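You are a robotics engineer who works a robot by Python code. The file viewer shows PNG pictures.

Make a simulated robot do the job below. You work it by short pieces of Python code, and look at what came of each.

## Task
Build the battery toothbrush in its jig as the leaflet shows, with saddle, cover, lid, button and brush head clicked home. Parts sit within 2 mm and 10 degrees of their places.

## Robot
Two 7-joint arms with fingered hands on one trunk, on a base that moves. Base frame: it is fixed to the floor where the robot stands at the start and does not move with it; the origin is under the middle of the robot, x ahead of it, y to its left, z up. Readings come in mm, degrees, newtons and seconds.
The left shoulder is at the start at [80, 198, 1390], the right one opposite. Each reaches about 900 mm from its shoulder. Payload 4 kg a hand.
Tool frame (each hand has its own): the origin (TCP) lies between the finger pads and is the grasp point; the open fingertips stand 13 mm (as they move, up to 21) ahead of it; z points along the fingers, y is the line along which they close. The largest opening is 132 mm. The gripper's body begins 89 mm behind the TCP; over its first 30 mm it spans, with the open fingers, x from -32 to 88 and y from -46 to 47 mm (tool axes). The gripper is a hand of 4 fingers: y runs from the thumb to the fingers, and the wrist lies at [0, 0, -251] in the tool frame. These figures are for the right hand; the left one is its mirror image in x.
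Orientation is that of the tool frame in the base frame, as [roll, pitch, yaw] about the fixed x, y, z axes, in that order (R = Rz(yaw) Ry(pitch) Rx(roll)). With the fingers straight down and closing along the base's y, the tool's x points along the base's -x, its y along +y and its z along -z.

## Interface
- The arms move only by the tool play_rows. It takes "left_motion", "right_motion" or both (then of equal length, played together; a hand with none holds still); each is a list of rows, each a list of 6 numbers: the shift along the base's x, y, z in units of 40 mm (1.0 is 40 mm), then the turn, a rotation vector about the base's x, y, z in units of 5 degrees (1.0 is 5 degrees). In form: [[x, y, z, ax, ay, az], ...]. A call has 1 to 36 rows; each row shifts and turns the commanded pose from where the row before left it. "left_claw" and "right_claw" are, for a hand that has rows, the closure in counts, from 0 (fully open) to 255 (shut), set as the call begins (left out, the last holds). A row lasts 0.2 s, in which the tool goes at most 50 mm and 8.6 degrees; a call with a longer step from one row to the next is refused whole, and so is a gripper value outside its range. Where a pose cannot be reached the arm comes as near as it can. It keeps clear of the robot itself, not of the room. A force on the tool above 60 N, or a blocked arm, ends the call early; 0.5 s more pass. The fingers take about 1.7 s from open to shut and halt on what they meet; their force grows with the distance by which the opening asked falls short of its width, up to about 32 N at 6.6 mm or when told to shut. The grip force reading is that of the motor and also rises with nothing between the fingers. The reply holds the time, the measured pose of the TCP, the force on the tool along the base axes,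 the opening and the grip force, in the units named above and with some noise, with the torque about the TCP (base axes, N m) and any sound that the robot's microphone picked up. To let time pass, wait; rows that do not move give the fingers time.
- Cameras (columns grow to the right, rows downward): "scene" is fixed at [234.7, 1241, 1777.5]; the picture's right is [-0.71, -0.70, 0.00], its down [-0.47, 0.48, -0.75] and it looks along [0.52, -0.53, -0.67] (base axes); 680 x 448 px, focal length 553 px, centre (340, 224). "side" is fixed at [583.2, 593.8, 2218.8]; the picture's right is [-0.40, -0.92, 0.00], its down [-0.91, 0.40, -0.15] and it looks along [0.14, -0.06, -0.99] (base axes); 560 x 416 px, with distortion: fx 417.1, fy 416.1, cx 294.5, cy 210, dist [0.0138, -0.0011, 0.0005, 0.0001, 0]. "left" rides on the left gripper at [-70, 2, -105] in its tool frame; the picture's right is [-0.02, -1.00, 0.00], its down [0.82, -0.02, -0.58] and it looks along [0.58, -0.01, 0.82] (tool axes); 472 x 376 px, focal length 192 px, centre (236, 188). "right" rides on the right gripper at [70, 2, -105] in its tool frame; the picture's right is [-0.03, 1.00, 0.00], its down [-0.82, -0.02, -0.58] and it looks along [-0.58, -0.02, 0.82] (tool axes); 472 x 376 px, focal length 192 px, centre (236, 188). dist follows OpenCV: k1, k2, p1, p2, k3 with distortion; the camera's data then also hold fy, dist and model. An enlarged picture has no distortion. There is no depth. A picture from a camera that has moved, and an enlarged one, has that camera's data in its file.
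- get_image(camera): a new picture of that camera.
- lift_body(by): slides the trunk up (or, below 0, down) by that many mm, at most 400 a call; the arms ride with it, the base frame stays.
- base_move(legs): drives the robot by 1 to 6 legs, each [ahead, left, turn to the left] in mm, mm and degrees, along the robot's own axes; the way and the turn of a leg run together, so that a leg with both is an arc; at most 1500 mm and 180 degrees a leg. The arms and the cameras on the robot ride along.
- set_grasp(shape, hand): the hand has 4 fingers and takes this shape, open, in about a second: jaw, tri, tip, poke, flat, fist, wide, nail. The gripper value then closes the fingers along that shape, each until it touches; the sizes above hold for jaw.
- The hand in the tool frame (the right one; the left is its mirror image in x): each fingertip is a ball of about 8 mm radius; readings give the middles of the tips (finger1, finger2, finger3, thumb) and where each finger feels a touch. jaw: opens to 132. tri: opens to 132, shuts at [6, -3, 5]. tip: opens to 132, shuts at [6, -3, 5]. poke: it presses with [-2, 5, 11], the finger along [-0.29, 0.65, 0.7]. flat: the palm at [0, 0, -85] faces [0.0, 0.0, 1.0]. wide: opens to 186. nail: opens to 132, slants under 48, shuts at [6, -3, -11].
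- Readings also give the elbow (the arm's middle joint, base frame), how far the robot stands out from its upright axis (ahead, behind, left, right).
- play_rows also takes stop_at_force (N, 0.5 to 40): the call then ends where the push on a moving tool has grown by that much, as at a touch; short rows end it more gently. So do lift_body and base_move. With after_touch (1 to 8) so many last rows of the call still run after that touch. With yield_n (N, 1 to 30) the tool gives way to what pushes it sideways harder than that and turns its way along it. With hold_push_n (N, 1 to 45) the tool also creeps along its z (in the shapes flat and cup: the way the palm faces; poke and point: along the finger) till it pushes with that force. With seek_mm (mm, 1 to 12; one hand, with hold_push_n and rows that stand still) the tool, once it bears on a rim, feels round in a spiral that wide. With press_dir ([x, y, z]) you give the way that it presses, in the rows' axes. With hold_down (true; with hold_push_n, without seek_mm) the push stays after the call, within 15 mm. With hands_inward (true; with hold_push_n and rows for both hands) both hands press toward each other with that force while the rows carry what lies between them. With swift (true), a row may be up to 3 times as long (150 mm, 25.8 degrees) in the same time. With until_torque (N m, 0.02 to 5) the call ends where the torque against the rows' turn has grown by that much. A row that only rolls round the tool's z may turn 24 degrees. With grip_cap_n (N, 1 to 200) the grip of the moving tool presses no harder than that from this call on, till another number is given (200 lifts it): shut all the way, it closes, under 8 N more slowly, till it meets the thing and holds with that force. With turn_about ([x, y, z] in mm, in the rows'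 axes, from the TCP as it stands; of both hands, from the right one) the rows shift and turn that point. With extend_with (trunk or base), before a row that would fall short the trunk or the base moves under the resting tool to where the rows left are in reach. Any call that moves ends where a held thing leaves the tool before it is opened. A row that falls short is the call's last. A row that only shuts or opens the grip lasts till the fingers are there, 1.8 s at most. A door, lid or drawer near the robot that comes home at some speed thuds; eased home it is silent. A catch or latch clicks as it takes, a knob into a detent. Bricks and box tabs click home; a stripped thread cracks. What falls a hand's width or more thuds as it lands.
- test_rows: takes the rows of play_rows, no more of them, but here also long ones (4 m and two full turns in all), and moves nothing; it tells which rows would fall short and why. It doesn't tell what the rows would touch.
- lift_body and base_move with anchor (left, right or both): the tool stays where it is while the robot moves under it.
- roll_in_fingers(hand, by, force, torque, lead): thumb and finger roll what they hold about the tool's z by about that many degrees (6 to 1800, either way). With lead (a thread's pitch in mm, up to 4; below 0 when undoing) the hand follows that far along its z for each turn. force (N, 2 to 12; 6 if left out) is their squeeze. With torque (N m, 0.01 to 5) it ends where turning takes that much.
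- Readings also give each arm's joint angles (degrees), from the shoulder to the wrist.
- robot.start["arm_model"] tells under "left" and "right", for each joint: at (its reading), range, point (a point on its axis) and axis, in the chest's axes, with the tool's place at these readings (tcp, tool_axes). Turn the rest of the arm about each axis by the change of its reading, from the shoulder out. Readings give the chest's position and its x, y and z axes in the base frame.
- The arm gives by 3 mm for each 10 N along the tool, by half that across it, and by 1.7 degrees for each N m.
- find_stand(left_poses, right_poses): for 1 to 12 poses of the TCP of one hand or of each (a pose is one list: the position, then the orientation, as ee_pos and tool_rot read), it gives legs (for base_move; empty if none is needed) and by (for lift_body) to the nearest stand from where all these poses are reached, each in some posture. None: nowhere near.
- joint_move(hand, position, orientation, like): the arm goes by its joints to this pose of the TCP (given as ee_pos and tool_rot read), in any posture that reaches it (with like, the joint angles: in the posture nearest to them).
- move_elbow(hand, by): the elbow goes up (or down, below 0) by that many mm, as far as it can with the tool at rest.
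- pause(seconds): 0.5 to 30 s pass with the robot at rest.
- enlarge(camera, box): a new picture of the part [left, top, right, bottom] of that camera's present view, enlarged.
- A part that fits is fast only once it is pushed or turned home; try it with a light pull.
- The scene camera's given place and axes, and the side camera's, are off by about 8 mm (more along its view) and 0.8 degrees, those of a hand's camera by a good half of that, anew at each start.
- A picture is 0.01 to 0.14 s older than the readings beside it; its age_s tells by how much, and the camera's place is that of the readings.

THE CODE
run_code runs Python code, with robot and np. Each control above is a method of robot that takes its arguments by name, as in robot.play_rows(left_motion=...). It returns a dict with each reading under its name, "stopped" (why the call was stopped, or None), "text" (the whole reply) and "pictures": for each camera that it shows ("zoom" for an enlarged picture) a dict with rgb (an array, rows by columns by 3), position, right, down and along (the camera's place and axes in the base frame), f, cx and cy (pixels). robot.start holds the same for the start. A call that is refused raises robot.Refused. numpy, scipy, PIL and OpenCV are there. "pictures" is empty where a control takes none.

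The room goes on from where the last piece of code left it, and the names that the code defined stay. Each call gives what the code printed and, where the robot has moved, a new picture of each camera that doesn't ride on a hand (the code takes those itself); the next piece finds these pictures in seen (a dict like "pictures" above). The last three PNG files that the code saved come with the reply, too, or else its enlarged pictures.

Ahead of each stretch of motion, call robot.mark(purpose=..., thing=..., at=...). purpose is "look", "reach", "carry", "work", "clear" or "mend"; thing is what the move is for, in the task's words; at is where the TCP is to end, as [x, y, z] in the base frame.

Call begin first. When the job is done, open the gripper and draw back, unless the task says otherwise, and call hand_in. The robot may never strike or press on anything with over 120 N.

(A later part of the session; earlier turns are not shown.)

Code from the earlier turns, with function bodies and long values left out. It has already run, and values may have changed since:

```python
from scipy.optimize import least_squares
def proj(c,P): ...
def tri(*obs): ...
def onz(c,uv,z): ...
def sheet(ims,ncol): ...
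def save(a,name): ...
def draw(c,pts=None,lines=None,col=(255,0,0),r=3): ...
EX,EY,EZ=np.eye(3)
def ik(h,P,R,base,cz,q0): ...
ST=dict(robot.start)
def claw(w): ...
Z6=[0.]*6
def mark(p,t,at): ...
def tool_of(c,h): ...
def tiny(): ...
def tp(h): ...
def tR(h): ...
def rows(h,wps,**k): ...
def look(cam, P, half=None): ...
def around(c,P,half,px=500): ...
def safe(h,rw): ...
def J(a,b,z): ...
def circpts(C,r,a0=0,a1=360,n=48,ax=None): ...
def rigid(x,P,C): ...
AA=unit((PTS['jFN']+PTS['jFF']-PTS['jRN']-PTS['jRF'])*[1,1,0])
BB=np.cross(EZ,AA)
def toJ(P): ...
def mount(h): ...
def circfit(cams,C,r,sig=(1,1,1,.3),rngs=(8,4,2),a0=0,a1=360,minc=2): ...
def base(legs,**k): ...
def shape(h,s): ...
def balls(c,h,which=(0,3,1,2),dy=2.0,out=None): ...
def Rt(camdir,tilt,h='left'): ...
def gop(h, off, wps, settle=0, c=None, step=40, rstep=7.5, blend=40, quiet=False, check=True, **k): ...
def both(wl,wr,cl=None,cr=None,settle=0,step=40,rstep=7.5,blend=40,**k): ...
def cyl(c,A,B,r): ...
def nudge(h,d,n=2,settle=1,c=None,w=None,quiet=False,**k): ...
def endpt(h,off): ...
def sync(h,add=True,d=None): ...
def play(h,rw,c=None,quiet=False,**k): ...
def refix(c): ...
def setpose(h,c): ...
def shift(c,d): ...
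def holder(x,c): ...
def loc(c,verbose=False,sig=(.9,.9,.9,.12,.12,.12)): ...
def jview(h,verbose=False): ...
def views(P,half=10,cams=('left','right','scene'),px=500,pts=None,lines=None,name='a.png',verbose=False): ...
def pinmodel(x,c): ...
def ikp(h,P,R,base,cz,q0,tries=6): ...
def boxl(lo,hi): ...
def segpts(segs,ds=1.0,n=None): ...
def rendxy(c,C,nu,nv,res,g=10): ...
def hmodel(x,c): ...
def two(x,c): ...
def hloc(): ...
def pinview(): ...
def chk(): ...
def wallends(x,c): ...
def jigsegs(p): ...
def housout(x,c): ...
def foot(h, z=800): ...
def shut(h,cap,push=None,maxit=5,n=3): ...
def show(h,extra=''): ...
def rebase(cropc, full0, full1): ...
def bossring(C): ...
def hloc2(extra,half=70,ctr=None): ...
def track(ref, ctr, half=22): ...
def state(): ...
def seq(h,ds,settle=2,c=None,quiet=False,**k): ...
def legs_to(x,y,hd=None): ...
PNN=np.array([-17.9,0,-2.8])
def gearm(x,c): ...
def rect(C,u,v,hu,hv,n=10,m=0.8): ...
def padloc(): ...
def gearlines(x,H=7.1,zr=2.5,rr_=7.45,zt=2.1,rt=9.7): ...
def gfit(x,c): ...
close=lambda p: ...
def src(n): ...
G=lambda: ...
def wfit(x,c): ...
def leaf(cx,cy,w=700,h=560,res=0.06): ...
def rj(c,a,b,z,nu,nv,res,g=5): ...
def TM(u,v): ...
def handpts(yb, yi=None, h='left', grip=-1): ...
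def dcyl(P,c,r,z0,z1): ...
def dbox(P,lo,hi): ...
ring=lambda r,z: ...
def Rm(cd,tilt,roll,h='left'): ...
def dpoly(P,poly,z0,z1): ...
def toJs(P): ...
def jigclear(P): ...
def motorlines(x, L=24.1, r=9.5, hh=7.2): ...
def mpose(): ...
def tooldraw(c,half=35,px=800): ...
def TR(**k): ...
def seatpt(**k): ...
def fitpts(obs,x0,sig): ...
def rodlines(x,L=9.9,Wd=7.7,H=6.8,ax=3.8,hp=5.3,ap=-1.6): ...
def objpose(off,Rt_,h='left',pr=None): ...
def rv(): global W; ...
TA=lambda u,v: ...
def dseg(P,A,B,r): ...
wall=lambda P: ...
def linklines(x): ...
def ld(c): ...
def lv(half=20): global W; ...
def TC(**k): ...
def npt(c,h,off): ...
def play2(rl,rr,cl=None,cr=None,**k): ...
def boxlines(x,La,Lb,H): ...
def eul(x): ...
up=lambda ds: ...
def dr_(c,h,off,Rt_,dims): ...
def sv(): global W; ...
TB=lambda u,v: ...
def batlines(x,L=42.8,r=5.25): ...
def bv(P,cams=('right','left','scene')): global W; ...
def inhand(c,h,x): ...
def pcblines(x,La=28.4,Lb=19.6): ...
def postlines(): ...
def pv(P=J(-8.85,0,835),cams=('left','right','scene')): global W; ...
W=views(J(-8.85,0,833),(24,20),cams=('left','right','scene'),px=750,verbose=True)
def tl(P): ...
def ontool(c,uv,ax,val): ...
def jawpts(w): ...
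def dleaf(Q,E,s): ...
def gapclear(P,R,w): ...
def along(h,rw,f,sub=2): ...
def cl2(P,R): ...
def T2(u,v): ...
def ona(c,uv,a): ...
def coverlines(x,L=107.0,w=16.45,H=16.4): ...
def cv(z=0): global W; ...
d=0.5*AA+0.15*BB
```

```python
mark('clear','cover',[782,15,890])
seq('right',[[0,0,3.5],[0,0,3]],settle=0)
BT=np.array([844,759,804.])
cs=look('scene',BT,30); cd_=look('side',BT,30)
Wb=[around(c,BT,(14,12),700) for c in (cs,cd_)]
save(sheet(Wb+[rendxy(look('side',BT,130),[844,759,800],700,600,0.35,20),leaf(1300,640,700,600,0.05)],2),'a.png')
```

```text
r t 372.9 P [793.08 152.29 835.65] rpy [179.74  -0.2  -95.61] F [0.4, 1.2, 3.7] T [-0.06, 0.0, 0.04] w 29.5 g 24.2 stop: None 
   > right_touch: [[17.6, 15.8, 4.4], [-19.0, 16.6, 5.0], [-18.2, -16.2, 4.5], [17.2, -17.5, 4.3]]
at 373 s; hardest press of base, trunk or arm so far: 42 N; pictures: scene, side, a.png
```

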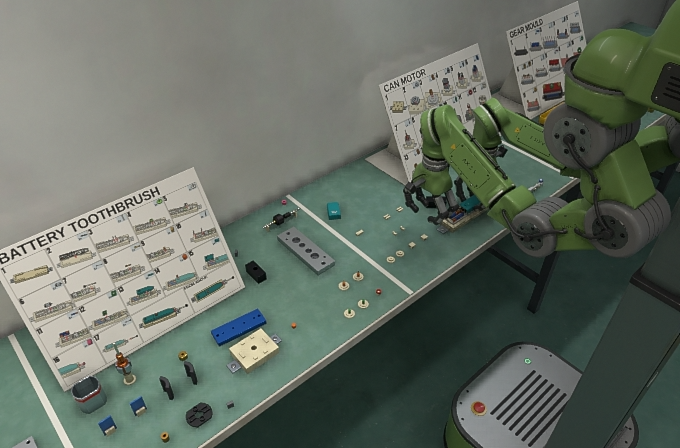

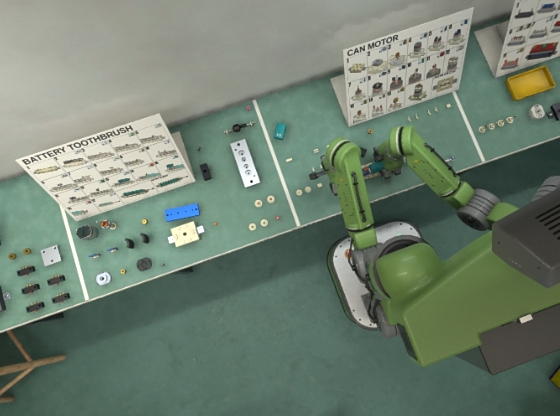

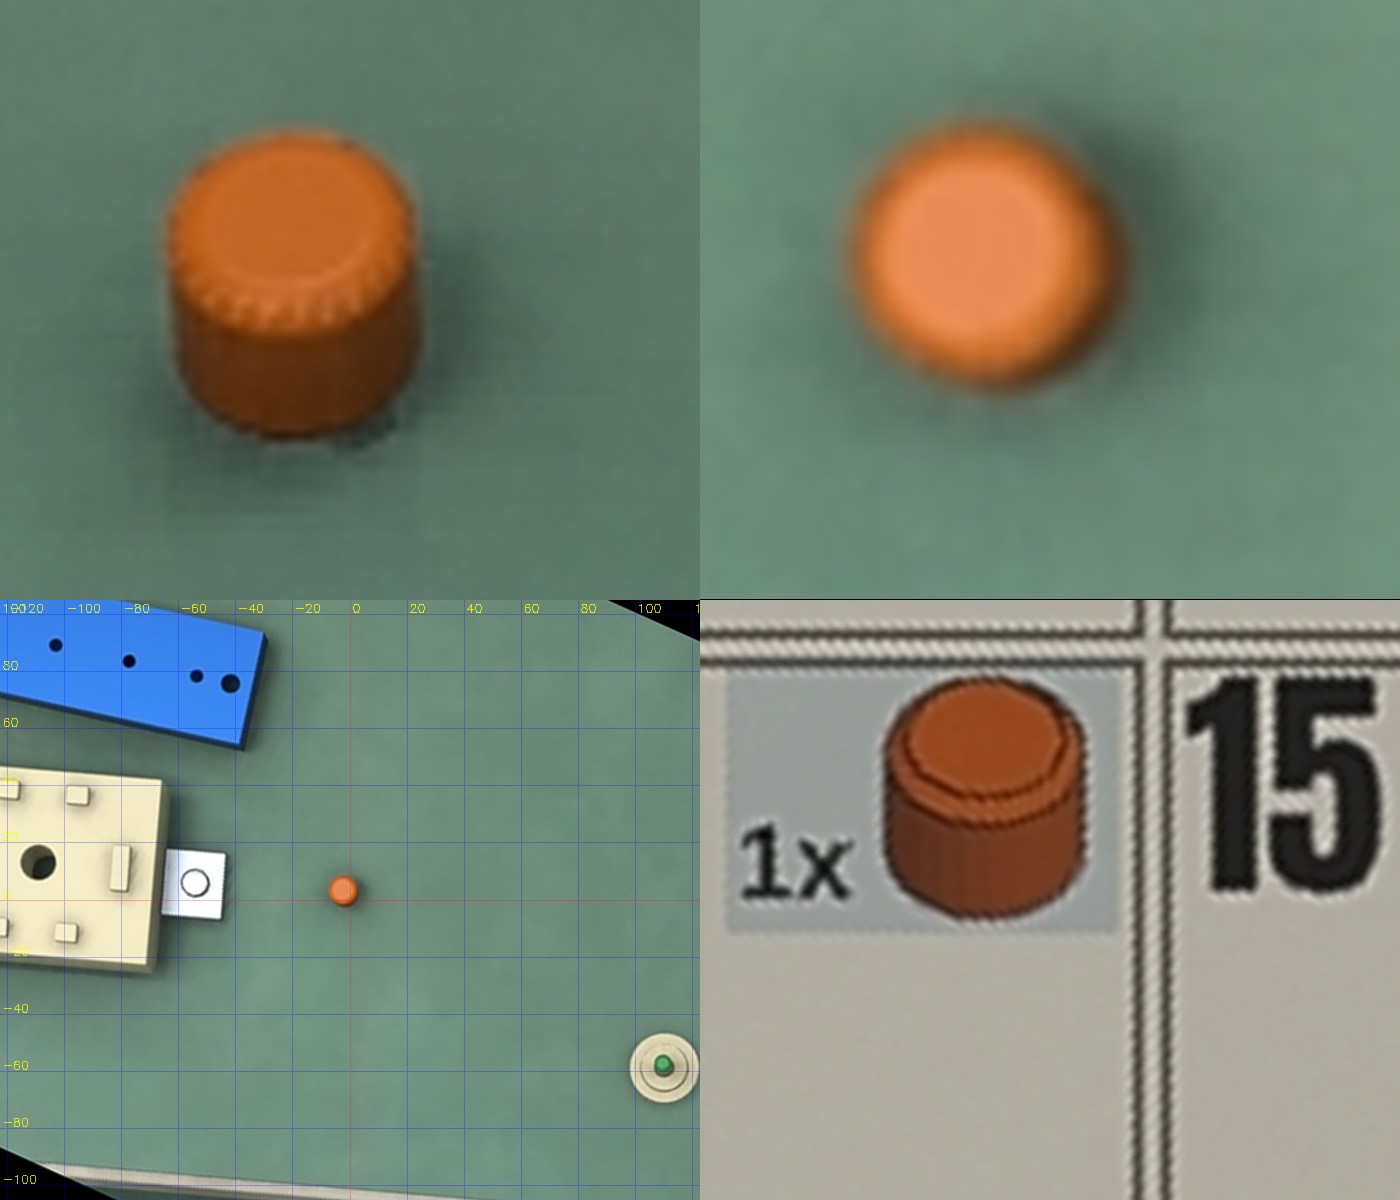

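```python
Pt,e=tri((Wb[0],(291,222)),(Wb[1],(279,247))); print(Pt,e)
print(onz(Wb[0],(298,438),800))
BT=np.array([Pt[0],Pt[1],800.])
RBn=Rt(120,0)
print(ik('left',BT+[0,0,4.3]-RBn@PNN,RBn,ST['robot x, y, heading'],1285,np.array([50,35,-12,83,52,-138,-150.])))
wl=[(np.array([830,560,885.]),Rt(104,0)),(BT+[-3,-12,50]-RBn@PNN,RBn),(BT+[0,0,16]-RBn@PNN,RBn)]
pr=tp('right')
wr=[(pr+[0,0,45],tR('right')),(np.array([786,90,892.]),tR('right')),(np.array([782,15,892.]),Rt(-94.84,0,'right'))]
rl=rows('left',wl,step=38,blend=25); n=len(rl)
rr=[Z6]+rows('right',wr,step=30,blend=20,n=n-1)
print(n,len(rr),robot.test_rows(left_motion=rl,right_motion=rr)['text'][:60]); print(np.round(rr,2))
tiny()
```

```text
[846.06 760.26 808.32] [0.01, 0.01]
[842.98 763.23 800.  ]
(array([  49.32,   36.56,  -12.56,   80.18,   47.97, -131.57, -147.29]), np.float64(0.0004139844583337798), array([1385.6 , 1285.5 , 1150.86, 1012.3 , 1001.56, 1052.9 ,  982.9 ]))
14 14 every row is in reach
left fingertips at the last pose, as n
[[ 0.    0.    0.    0.    0.    0.  ]
 [ 0.    0.    0.09  0.    0.    0.  ]
 [ 0.    0.    0.27  0.    0.    0.  ]
 [-0.   -0.02  0.39  0.    0.    0.  ]
 [-0.02 -0.16  0.31  0.    0.    0.  ]
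 [-0.04 -0.32  0.16  0.    0.    0.  ]
 [-0.05 -0.44  0.08  0.    0.    0.  ]
 [-0.04 -0.42  0.07  0.   -0.    0.  ]
 [-0.04 -0.44  0.04  0.   -0.01  0.02]
 [-0.03 -0.43  0.01  0.01 -0.01  0.03]
 [-0.02 -0.45  0.    0.01 -0.01  0.04]
 [-0.02 -0.4   0.    0.01 -0.01  0.03]
 [-0.01 -0.26  0.    0.   -0.01  0.02]
 [-0.   -0.09  0.    0.   -0.    0.01]]
at 373 s; hardest press of base, trunk or arm so far: 42 N; pictures: scene, side, z.png
```

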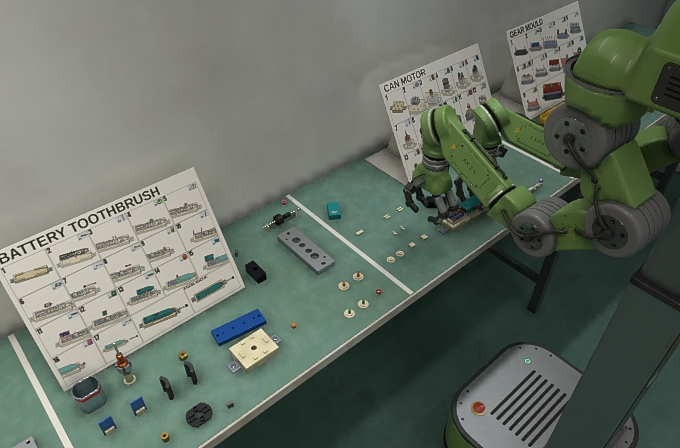

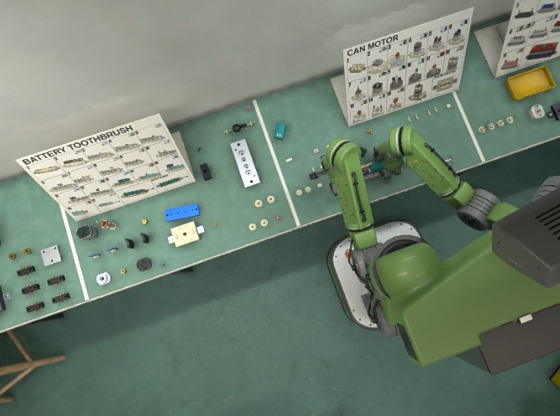

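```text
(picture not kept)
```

```python
mark('reach','button',BT+[0,0,4.3]-RBn@PNN)
play2(rl+[Z6]*2,rr+[Z6]*2,cl=claw(18),cr=claw(44))
def btnlines(P,r=5.0,H=8.0):
    return [list(circpts(P+[0,0,z],rr_,0,360,24,(EX,EY))[0]) for z,rr_ in((0,r),(H-1.1,r),(H,r-1.1))]
cl=look('left',BT,35); cs=look('scene',BT,30); cr=jview('right',True)
Wp=[around(c,BT+[0,0,8],(24,20),700) for c in (cl,cs)]
print(npt(cl,'left',PNN),ST['left_fingertips'])
cs2=look('scene',J(20,0,828),75)
xseat=np.r_[J(-24.6,0.15,822.2),265.2,0,0]
save(sheet([draw(c,None,btnlines(BT)) for c in Wp]+[draw(around(cr,J(30,0,830),(55,47),700),None,coverlines(xseat)),draw(around(cs2,J(20,0,828),(65,55),700),None,coverlines(xseat))],2),'a.png')
```

```text
l t 378.3 P [854.78 743.89 812.19] rpy [179.71   0.04 -60.01] F [-0.5, -0.4, 0.7] T [0.01, -0.01, -0.02] w 17.6 g 0.0 stop: None 
   > left_mean force: [-0.03, 0.2, -0.06]
r t 378.3 P [781.59  16.05 891.13] rpy [179.92  -0.03 -95.22] F [-0.1, 0.1, -0.3] T [0.0, 0.01, 0.01] w 44.1 g 0.0 stop: None 
   > right_mean force: [0.21, 0.18, -0.05]
loc right [ 0.8  -0.22  0.38 -0.04  0.04  0.12] (296, 0.98, 0.18)
[846.15 759.31 815.01] [[-18.4, 15.5, -11.0], [18.0, 17.3, -10.5], [18.0, -17.0, -11.3], [-17.5, -18.1, -11.4]]
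at 378 s; hardest press of base, trunk or arm so far: 42 N; pictures: scene, side, a.png
```

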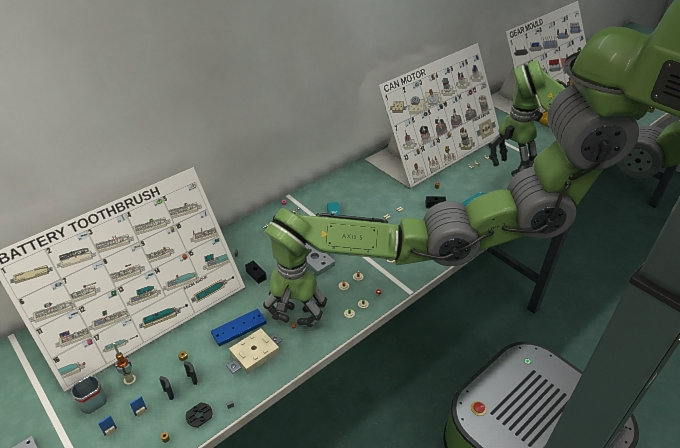

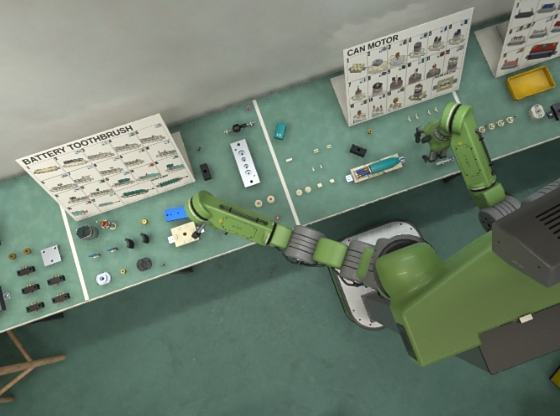

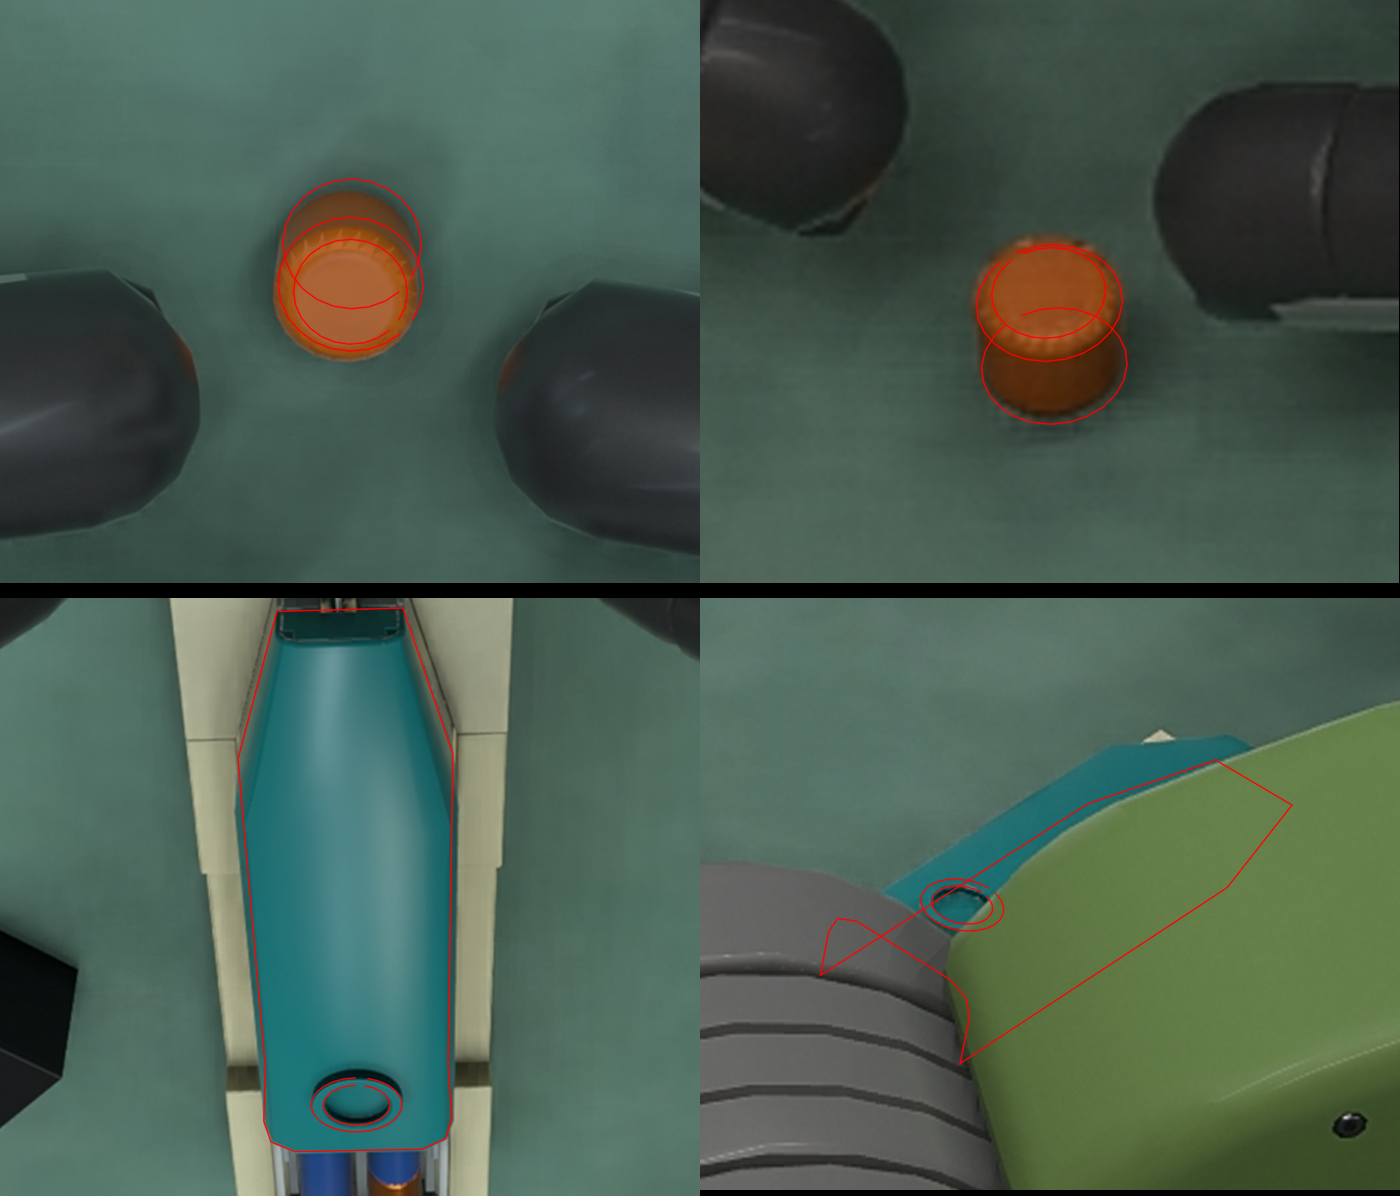

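```python
Pb=onz(Wp[0],(346,297),807.6); nl=npt(cl,'left',PNN); print(Pb,nl,onz(Wp[0],(348,190),800))
d=np.r_[Pb[:2],804.0]-np.r_[nl[:2],0.5*nl[2]+0.5*(tp('left')+tR('left')@PNN)[2]]; print(d)
d[:2]*=0.8
seq('left',[d*[.6,.6,.4],d*[.4,.4,.4],d*[0,0,.2]],settle=2,stop_at_force=4)
cl=look('left',BT,35); cs=look('scene',BT,30)
Wp=[around(c,BT+[0,0,6],(20,16),800) for c in (cl,cs)]
nl=npt(cl,'left',PNN); print(nl,tp('left')+tR('left')@PNN)
pl_,Rl_=tool_of(cl,'left')
save(sheet([draw(c,[nl,pl_+Rl_@np.array([-17.9,11.5,-2.8]),pl_+Rl_@np.array([-17.9,-11.5,-2.8])],btnlines(np.r_[Pb[:2],800],H=7.6),r=8) for c in Wp],2),'a.png')
```

```text
[846.11 759.65 807.6 ] [846.15 759.31 815.01] [843.71 763.69 800.  ]
[ -0.04   0.35 -11.01]
l t 379.4 P [854.93 744.22 801.02] rpy [179.77   0.08 -59.84] F [-0.2, 0.2, 0.3] T [0.0, -0.02, 0.03] w 17.6 g 0.1 stop: None 
   > left_mean force: [-0.07, 0.3, -0.23]
[845.94 760.21 804.08] [845.95 759.7  803.84]
at 379 s; hardest press of base, trunk or arm so far: 42 N; pictures: scene, side, a.png
```

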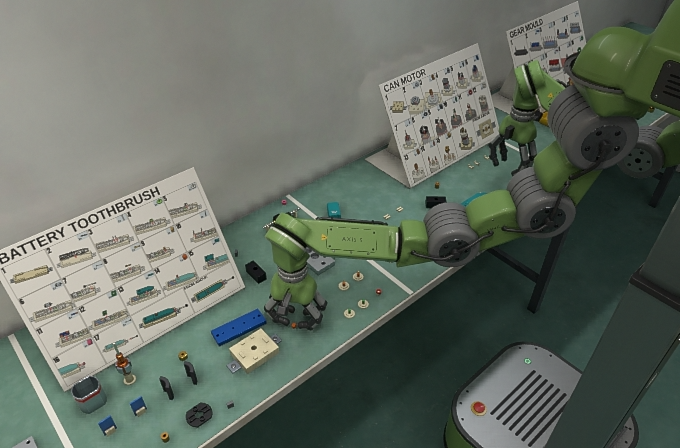

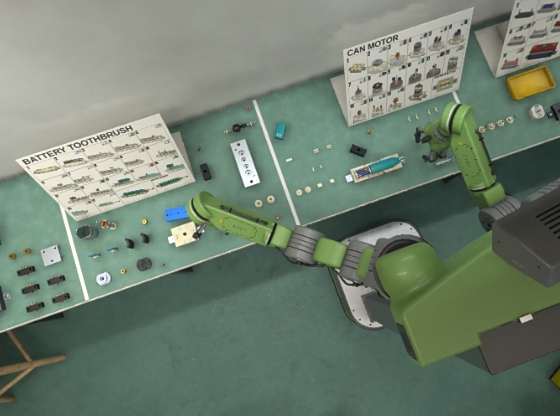

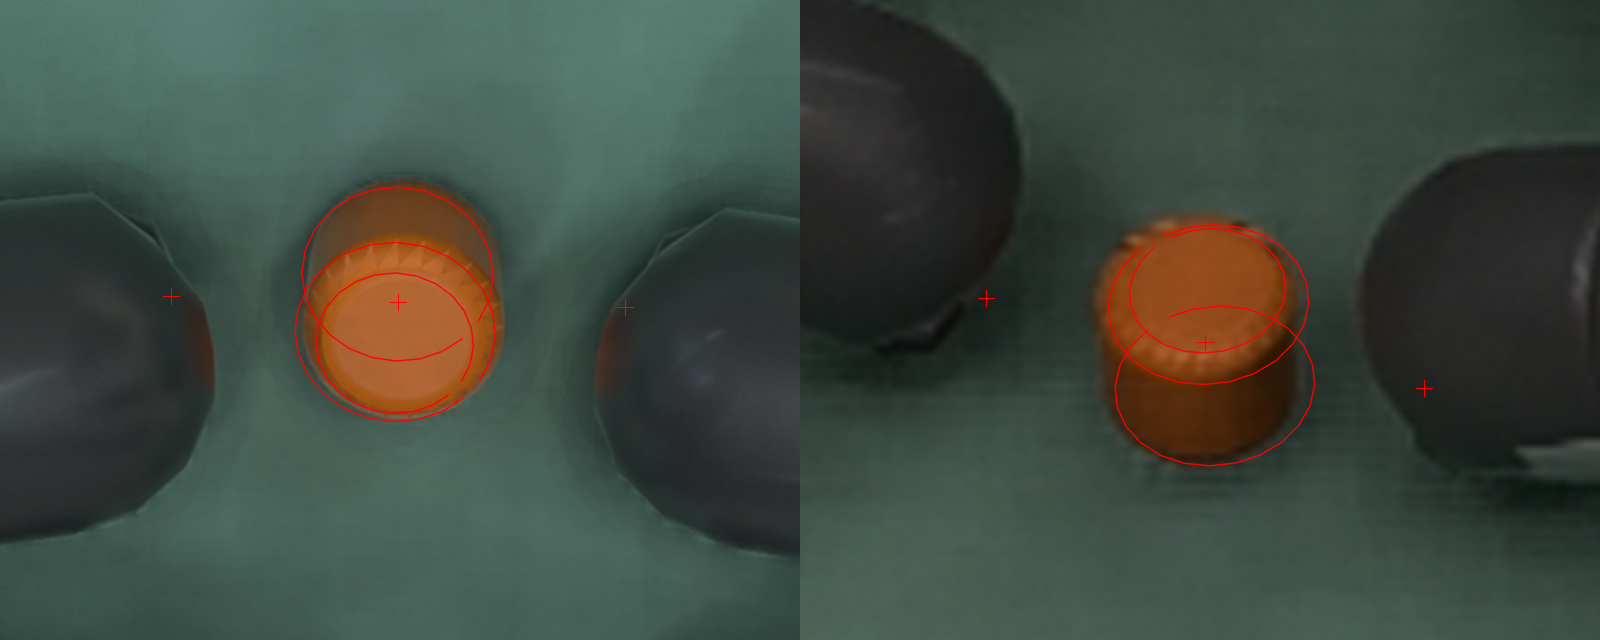

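```python
play('left',[Z6]*7,c=255,grip_cap_n=6)
print(ST['left_fingertips'])
cl=look('left',BT,35); cs=look('scene',BT,30)
W0=[around(c,BT+[0,0,6],(20,16),800) for c in (cl,cs)]
mark('carry','button',J(-8.6,0.15,843)-RBn@PNN)
seq('left',[[0,0,4],[0,0,8]],settle=1)
print(ST['left_fingertips'])
cl=look('left',BT+[0,0,12],35); cs=look('scene',BT+[0,0,12],30)
Wp=[around(c,BT+[0,0,18],(20,16),800) for c in (cl,cs)]
save(sheet(W0+Wp,2),'a.png')
```

```text
l t 381.4 P [855.44 744.39 801.71] rpy [179.74   0.16 -59.88] F [0.4, 2.0, 1.9] T [0.04, 0.0, 0.0] w 1.8 g 6.0 stop: None 
   > left_mean force: [-0.02, 0.1, 1.05]
   > left_touch: [[-18.4, 3.4, -4.3], -, -, [-19.5, -5.8, -3.9]]
[[-18.1, 10.0, -11.2], [18.4, 6.3, -12.1], [17.7, -5.6, -12.2], [-17.6, -11.3, -11.6]]
l t 382.2 P [855.35 744.35 813.83] rpy [179.78   0.04 -59.92] F [0.1, -0.4, -0.3] T [-0.01, 0.03, 0.0] w 1.9 g 5.7 stop: None 
   > left_touch: [[-17.9, 3.6, -4.4], -, -, [-19.2, -6.8, -4.2]]
[[-17.3, 9.7, -10.7], [18.4, 6.3, -12.1], [17.7, -5.6, -12.2], [-17.6, -11.3, -11.6]]
at 382 s; hardest press of base, trunk or arm so far: 42 N; pictures: scene, side, a.png
```

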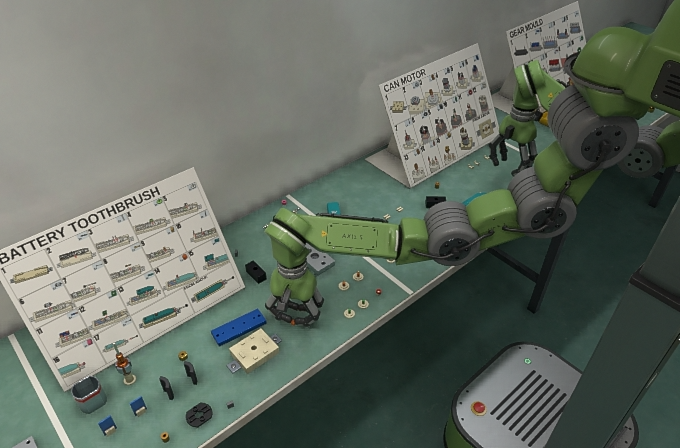

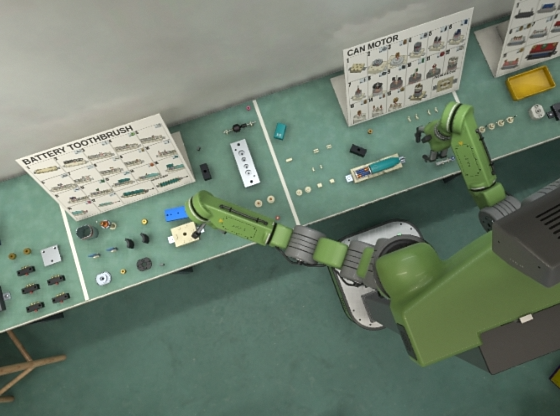

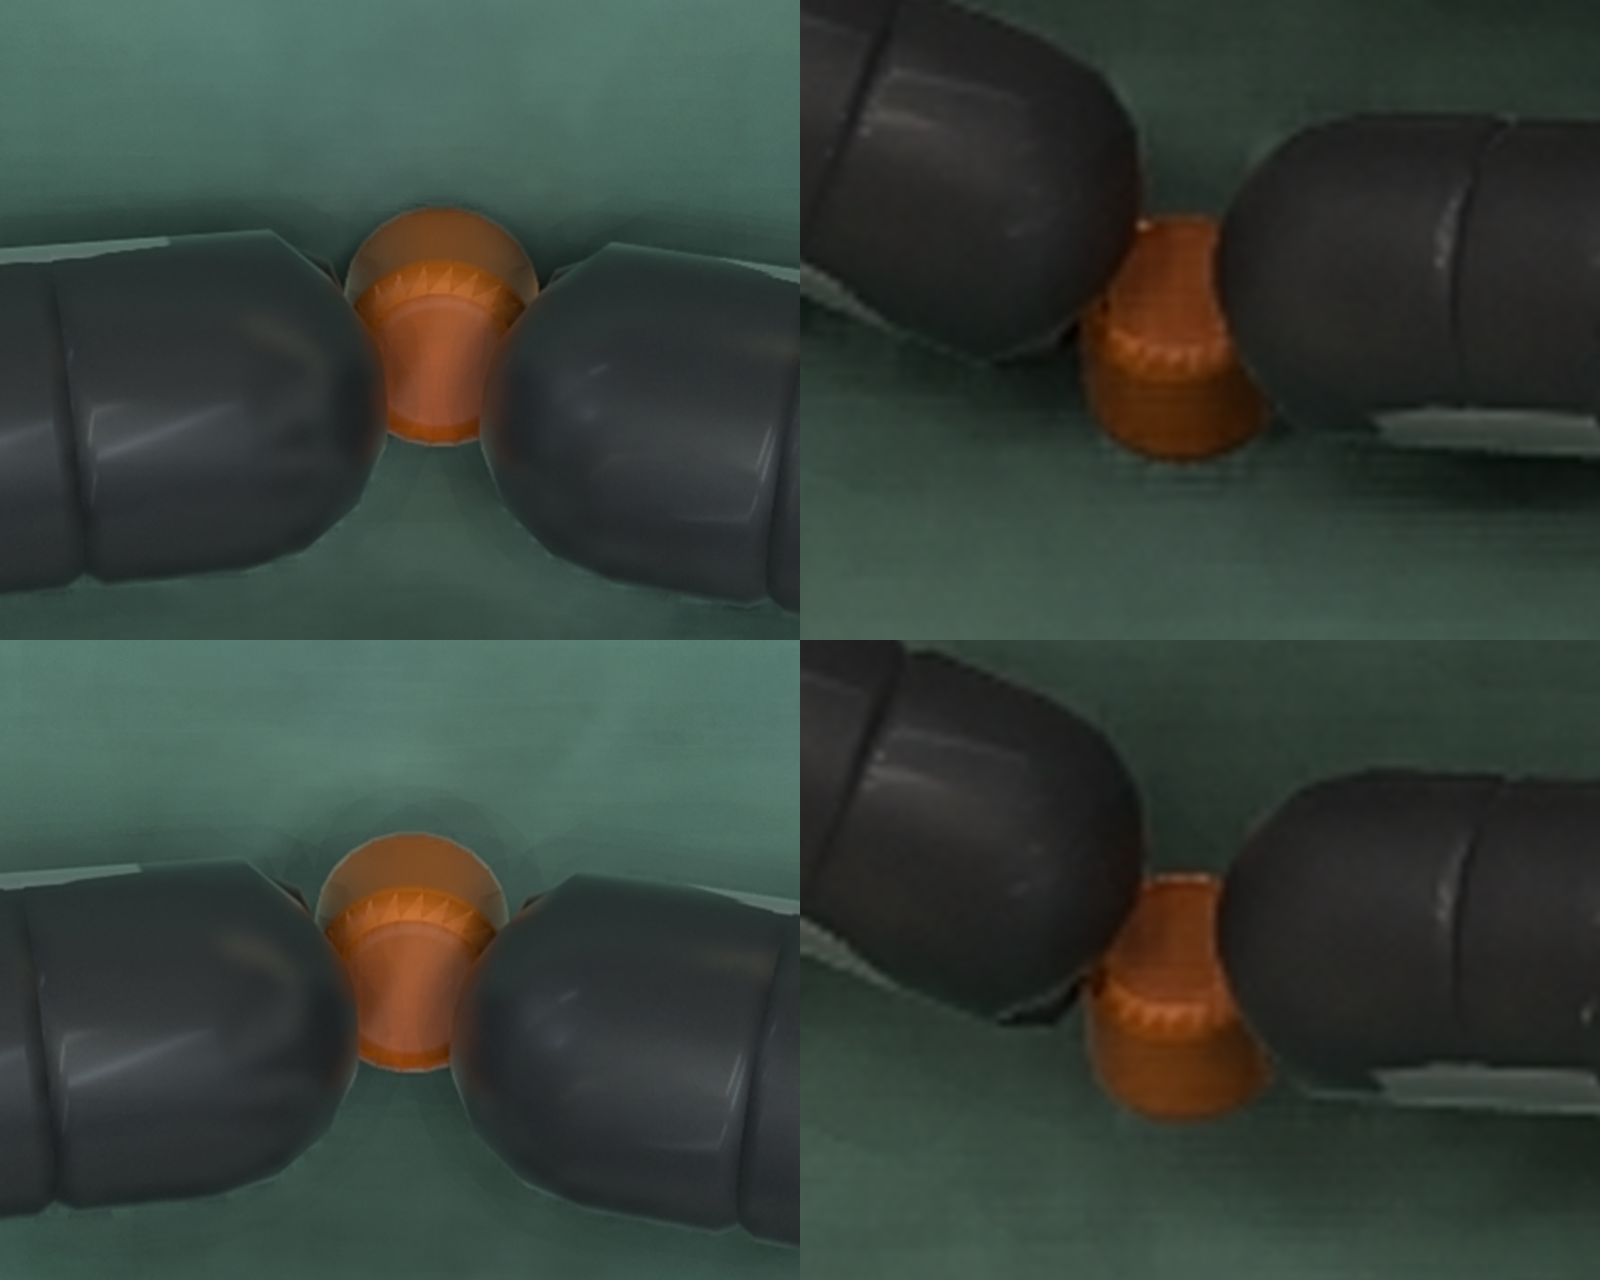

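```python
ca=Wp[0]; pl_,Rl_=tool_of(ca if False else cl,'left')
# work in the tool frame: button axis along tool z
def btn_res(o):
    out=[]
    for uv,q in [((413,192),(-5,0,0)),((408,432),(5,0,-6.5)),((412,245),(-5,0,-6.5)),((317,280),(0,5,0)),((508,280),(0,-5,0))]:
        e=proj(ca,pl_+Rl_@(o+np.array(q)))-np.array(uv)
        out+=[e[0]*(0.3 if q[1]==0 else 1),e[1]*(1 if q[1]==0 else 0)]
    return np.r_[out,(o[2]-1.7)*40]
f=least_squares(btn_res,[-17.9,-1,1.7]); offN=f.x; print(offN,f.fun)
RBn=Rt(120,0)
T=J(-8.5,0.2,846.0)
p0=tp('left')
wps=[(p0+[0,-8,45],RBn),(np.array([838,540,882.]),RBn),(T+[4,45,25]-RBn@offN,RBn),(T-RBn@offN,RBn)]
rw=rows('left',wps,step=42,blend=25); assert safe('left',rw); print(len(rw))
play('left',rw+[Z6]*2); print(ST['left_joint angles'])
def ringlines(P): return [list(circpts(P,r,0,360,32,(EX,EY))[0]) for r in(5.5,7.5)]
RING=J(-8.5,0.2,840.7)
def nv():
    global W
    W=views(RING+[0,0,3],(16,14),cams=('left','right','scene'),px=700,verbose=True)
    B=tp('left')+tR('left')@offN; print('button',toJ(B))
    L=btnlines(B,H=7.6)+ringlines(RING)
    save(sheet([draw(W[k],None,L) for k in('left','right','scene')]+[W['left']],2),'a.png')
nv()
```

```text
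[-18.04  -0.77   1.7 ] [ 0.37  0.47  0.46 -3.23  0.38  2.49 -1.01  0.    0.63  0.   -0.11]
17
l t 386.7 P [804.   171.09 847.07] rpy [179.91  -0.04 -59.82] F [0.8, 0.6, 0.0] T [0.0, -0.05, -0.02] w 1.8 g 6.1 stop: None 
   > left_mean force: [0.18, -0.09, -0.2]
   > left_touch: [[-17.7, 3.8, -4.2], -, -, [-18.3, -6.2, -4.1]]
[-30.5, -30.1, 77.3, 58.4, 49.3, -133.4, -65.7]
loc left [ 0.66 -0.07  0.06  0.03  0.22  0.02] (180, 0.88, 0.13)
loc right [ 0.66  0.98  0.82 -0.14  0.1   0.11] (204, 0.9, 0.1)
button [ -9.03  -0.7  845.41]
at 387 s; hardest press of base, trunk or arm so far: 42 N; pictures: scene, side, a.png
```

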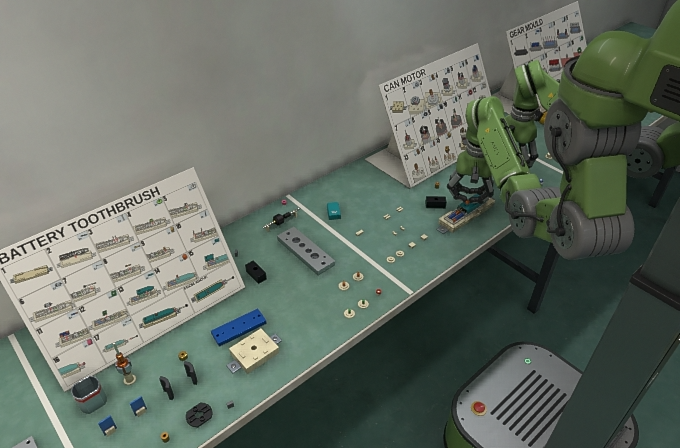

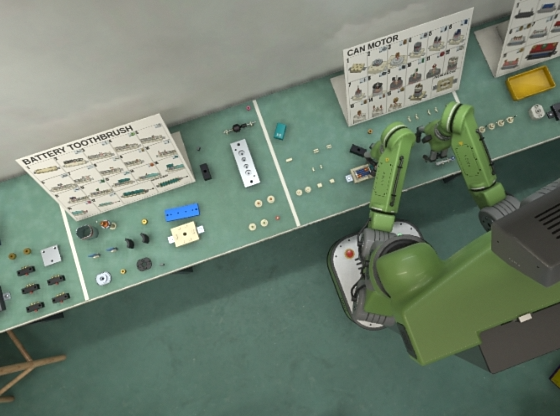

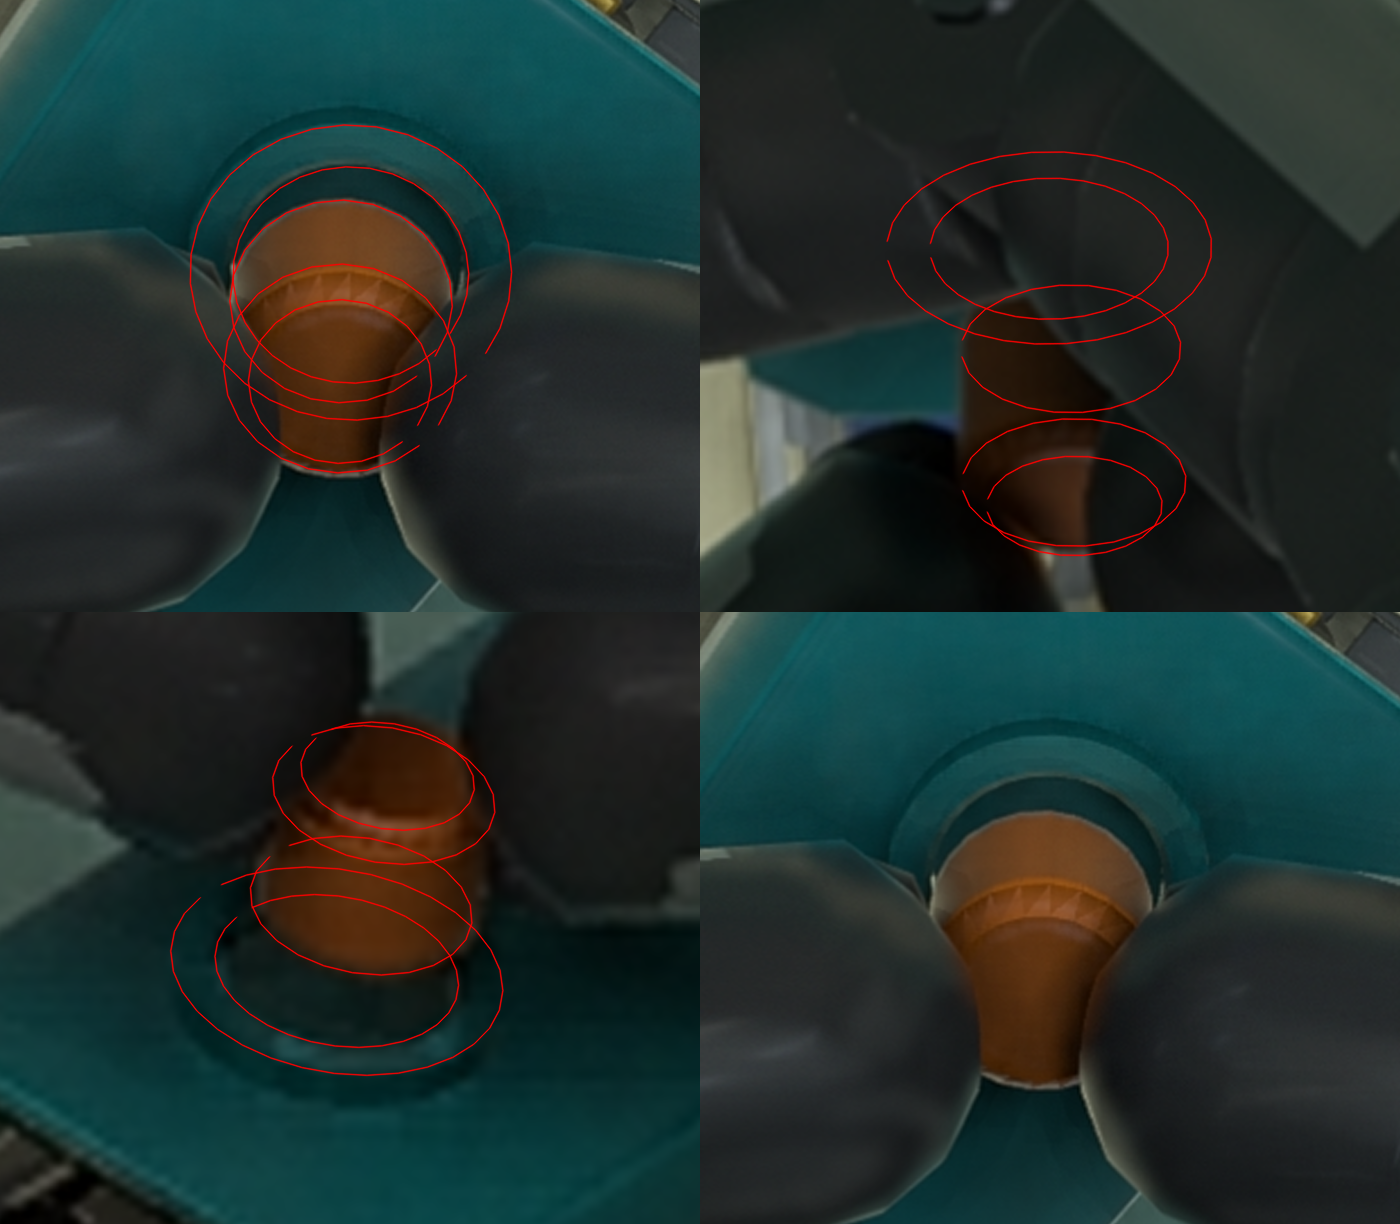

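```python
d=(0.43*AA+0.8*BB)*0.75
seq('left',[d+[0,0,-1.8],[0,0,-1.7]],settle=2)
nv()
```

```text
l t 387.6 P [804.23 170.79 843.62] rpy [-179.98   -0.15  -59.78] F [0.5, -0.5, -0.7] T [0.02, -0.02, -0.03] w 1.8 g 6.1 stop: None 
   > left_mean force: [0.34, 0.22, 0.51]
   > left_touch: [[-18.1, 4.3, -4.0], -, -, [-18.4, -6.6, -4.3]]
loc left [ 0.33 -0.09 -0.01  0.05  0.19  0.11] (171, 0.91, 0.12)
loc right [ 0.3   0.13  0.53 -0.2   0.04  0.09] (201, 0.92, 0.11)
button [ -8.7   -0.25 842.01]
at 388 s; hardest press of base, trunk or arm so far: 42 N; pictures: scene, side, a.png
```

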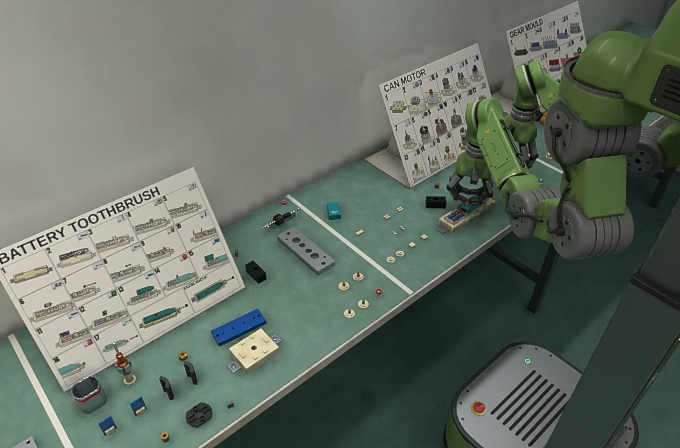

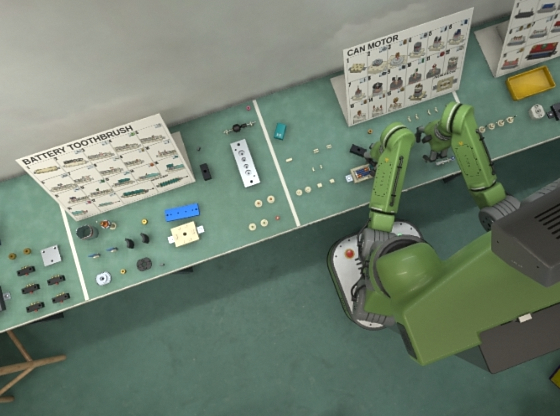

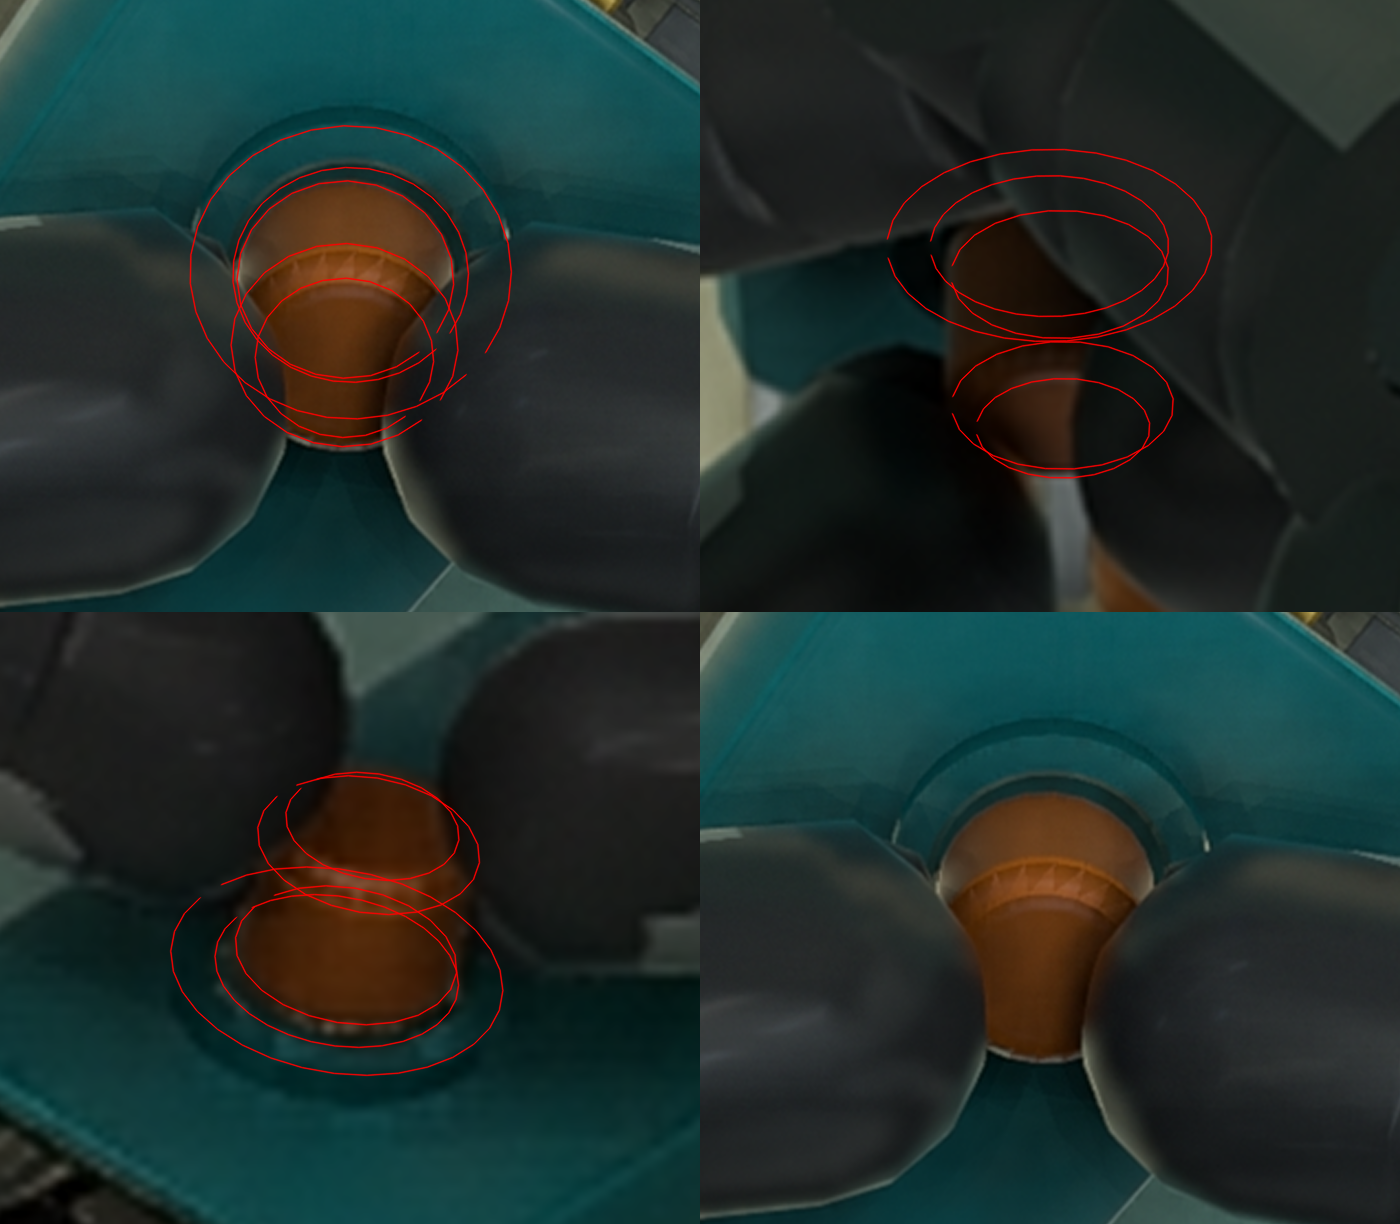

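```python
d=(0.05*AA+0.2*BB)
seq('left',[d+[0,0,-0.9],[0,0,-1],[0,0,-0.8],[0,0,-0.8],[0,0,-0.6]],settle=1,stop_at_force=2.5)
nv()
```

```text
l t 388.7 P [804.18 170.58 842.76] rpy [-180.     -0.09  -59.85] F [0.4, 0.1, -1.4] T [0.01, 0.02, -0.03] w 1.8 g 5.8 stop: stopped in row 3 (left hand): the force on the tool changed by as much as was asked; the commanded pose now lies on the row's line, as far along as the tool got 
   > left_touch: [[-17.2, 4.5, -3.7], -, -, [-19.4, -5.8, -4.1]]
   > heard: snap
loc left [-0.18 -0.54  0.04  0.12  0.24  0.04] (173, 0.88, 0.12)
loc right [ 0.1   0.32  0.16 -0.18  0.05  0.09] (198, 0.93, 0.12)
button [ -8.9    0.37 841.2 ]
at 389 s; hardest press of base, trunk or arm so far: 42 N; pictures: scene, side, a.png
```

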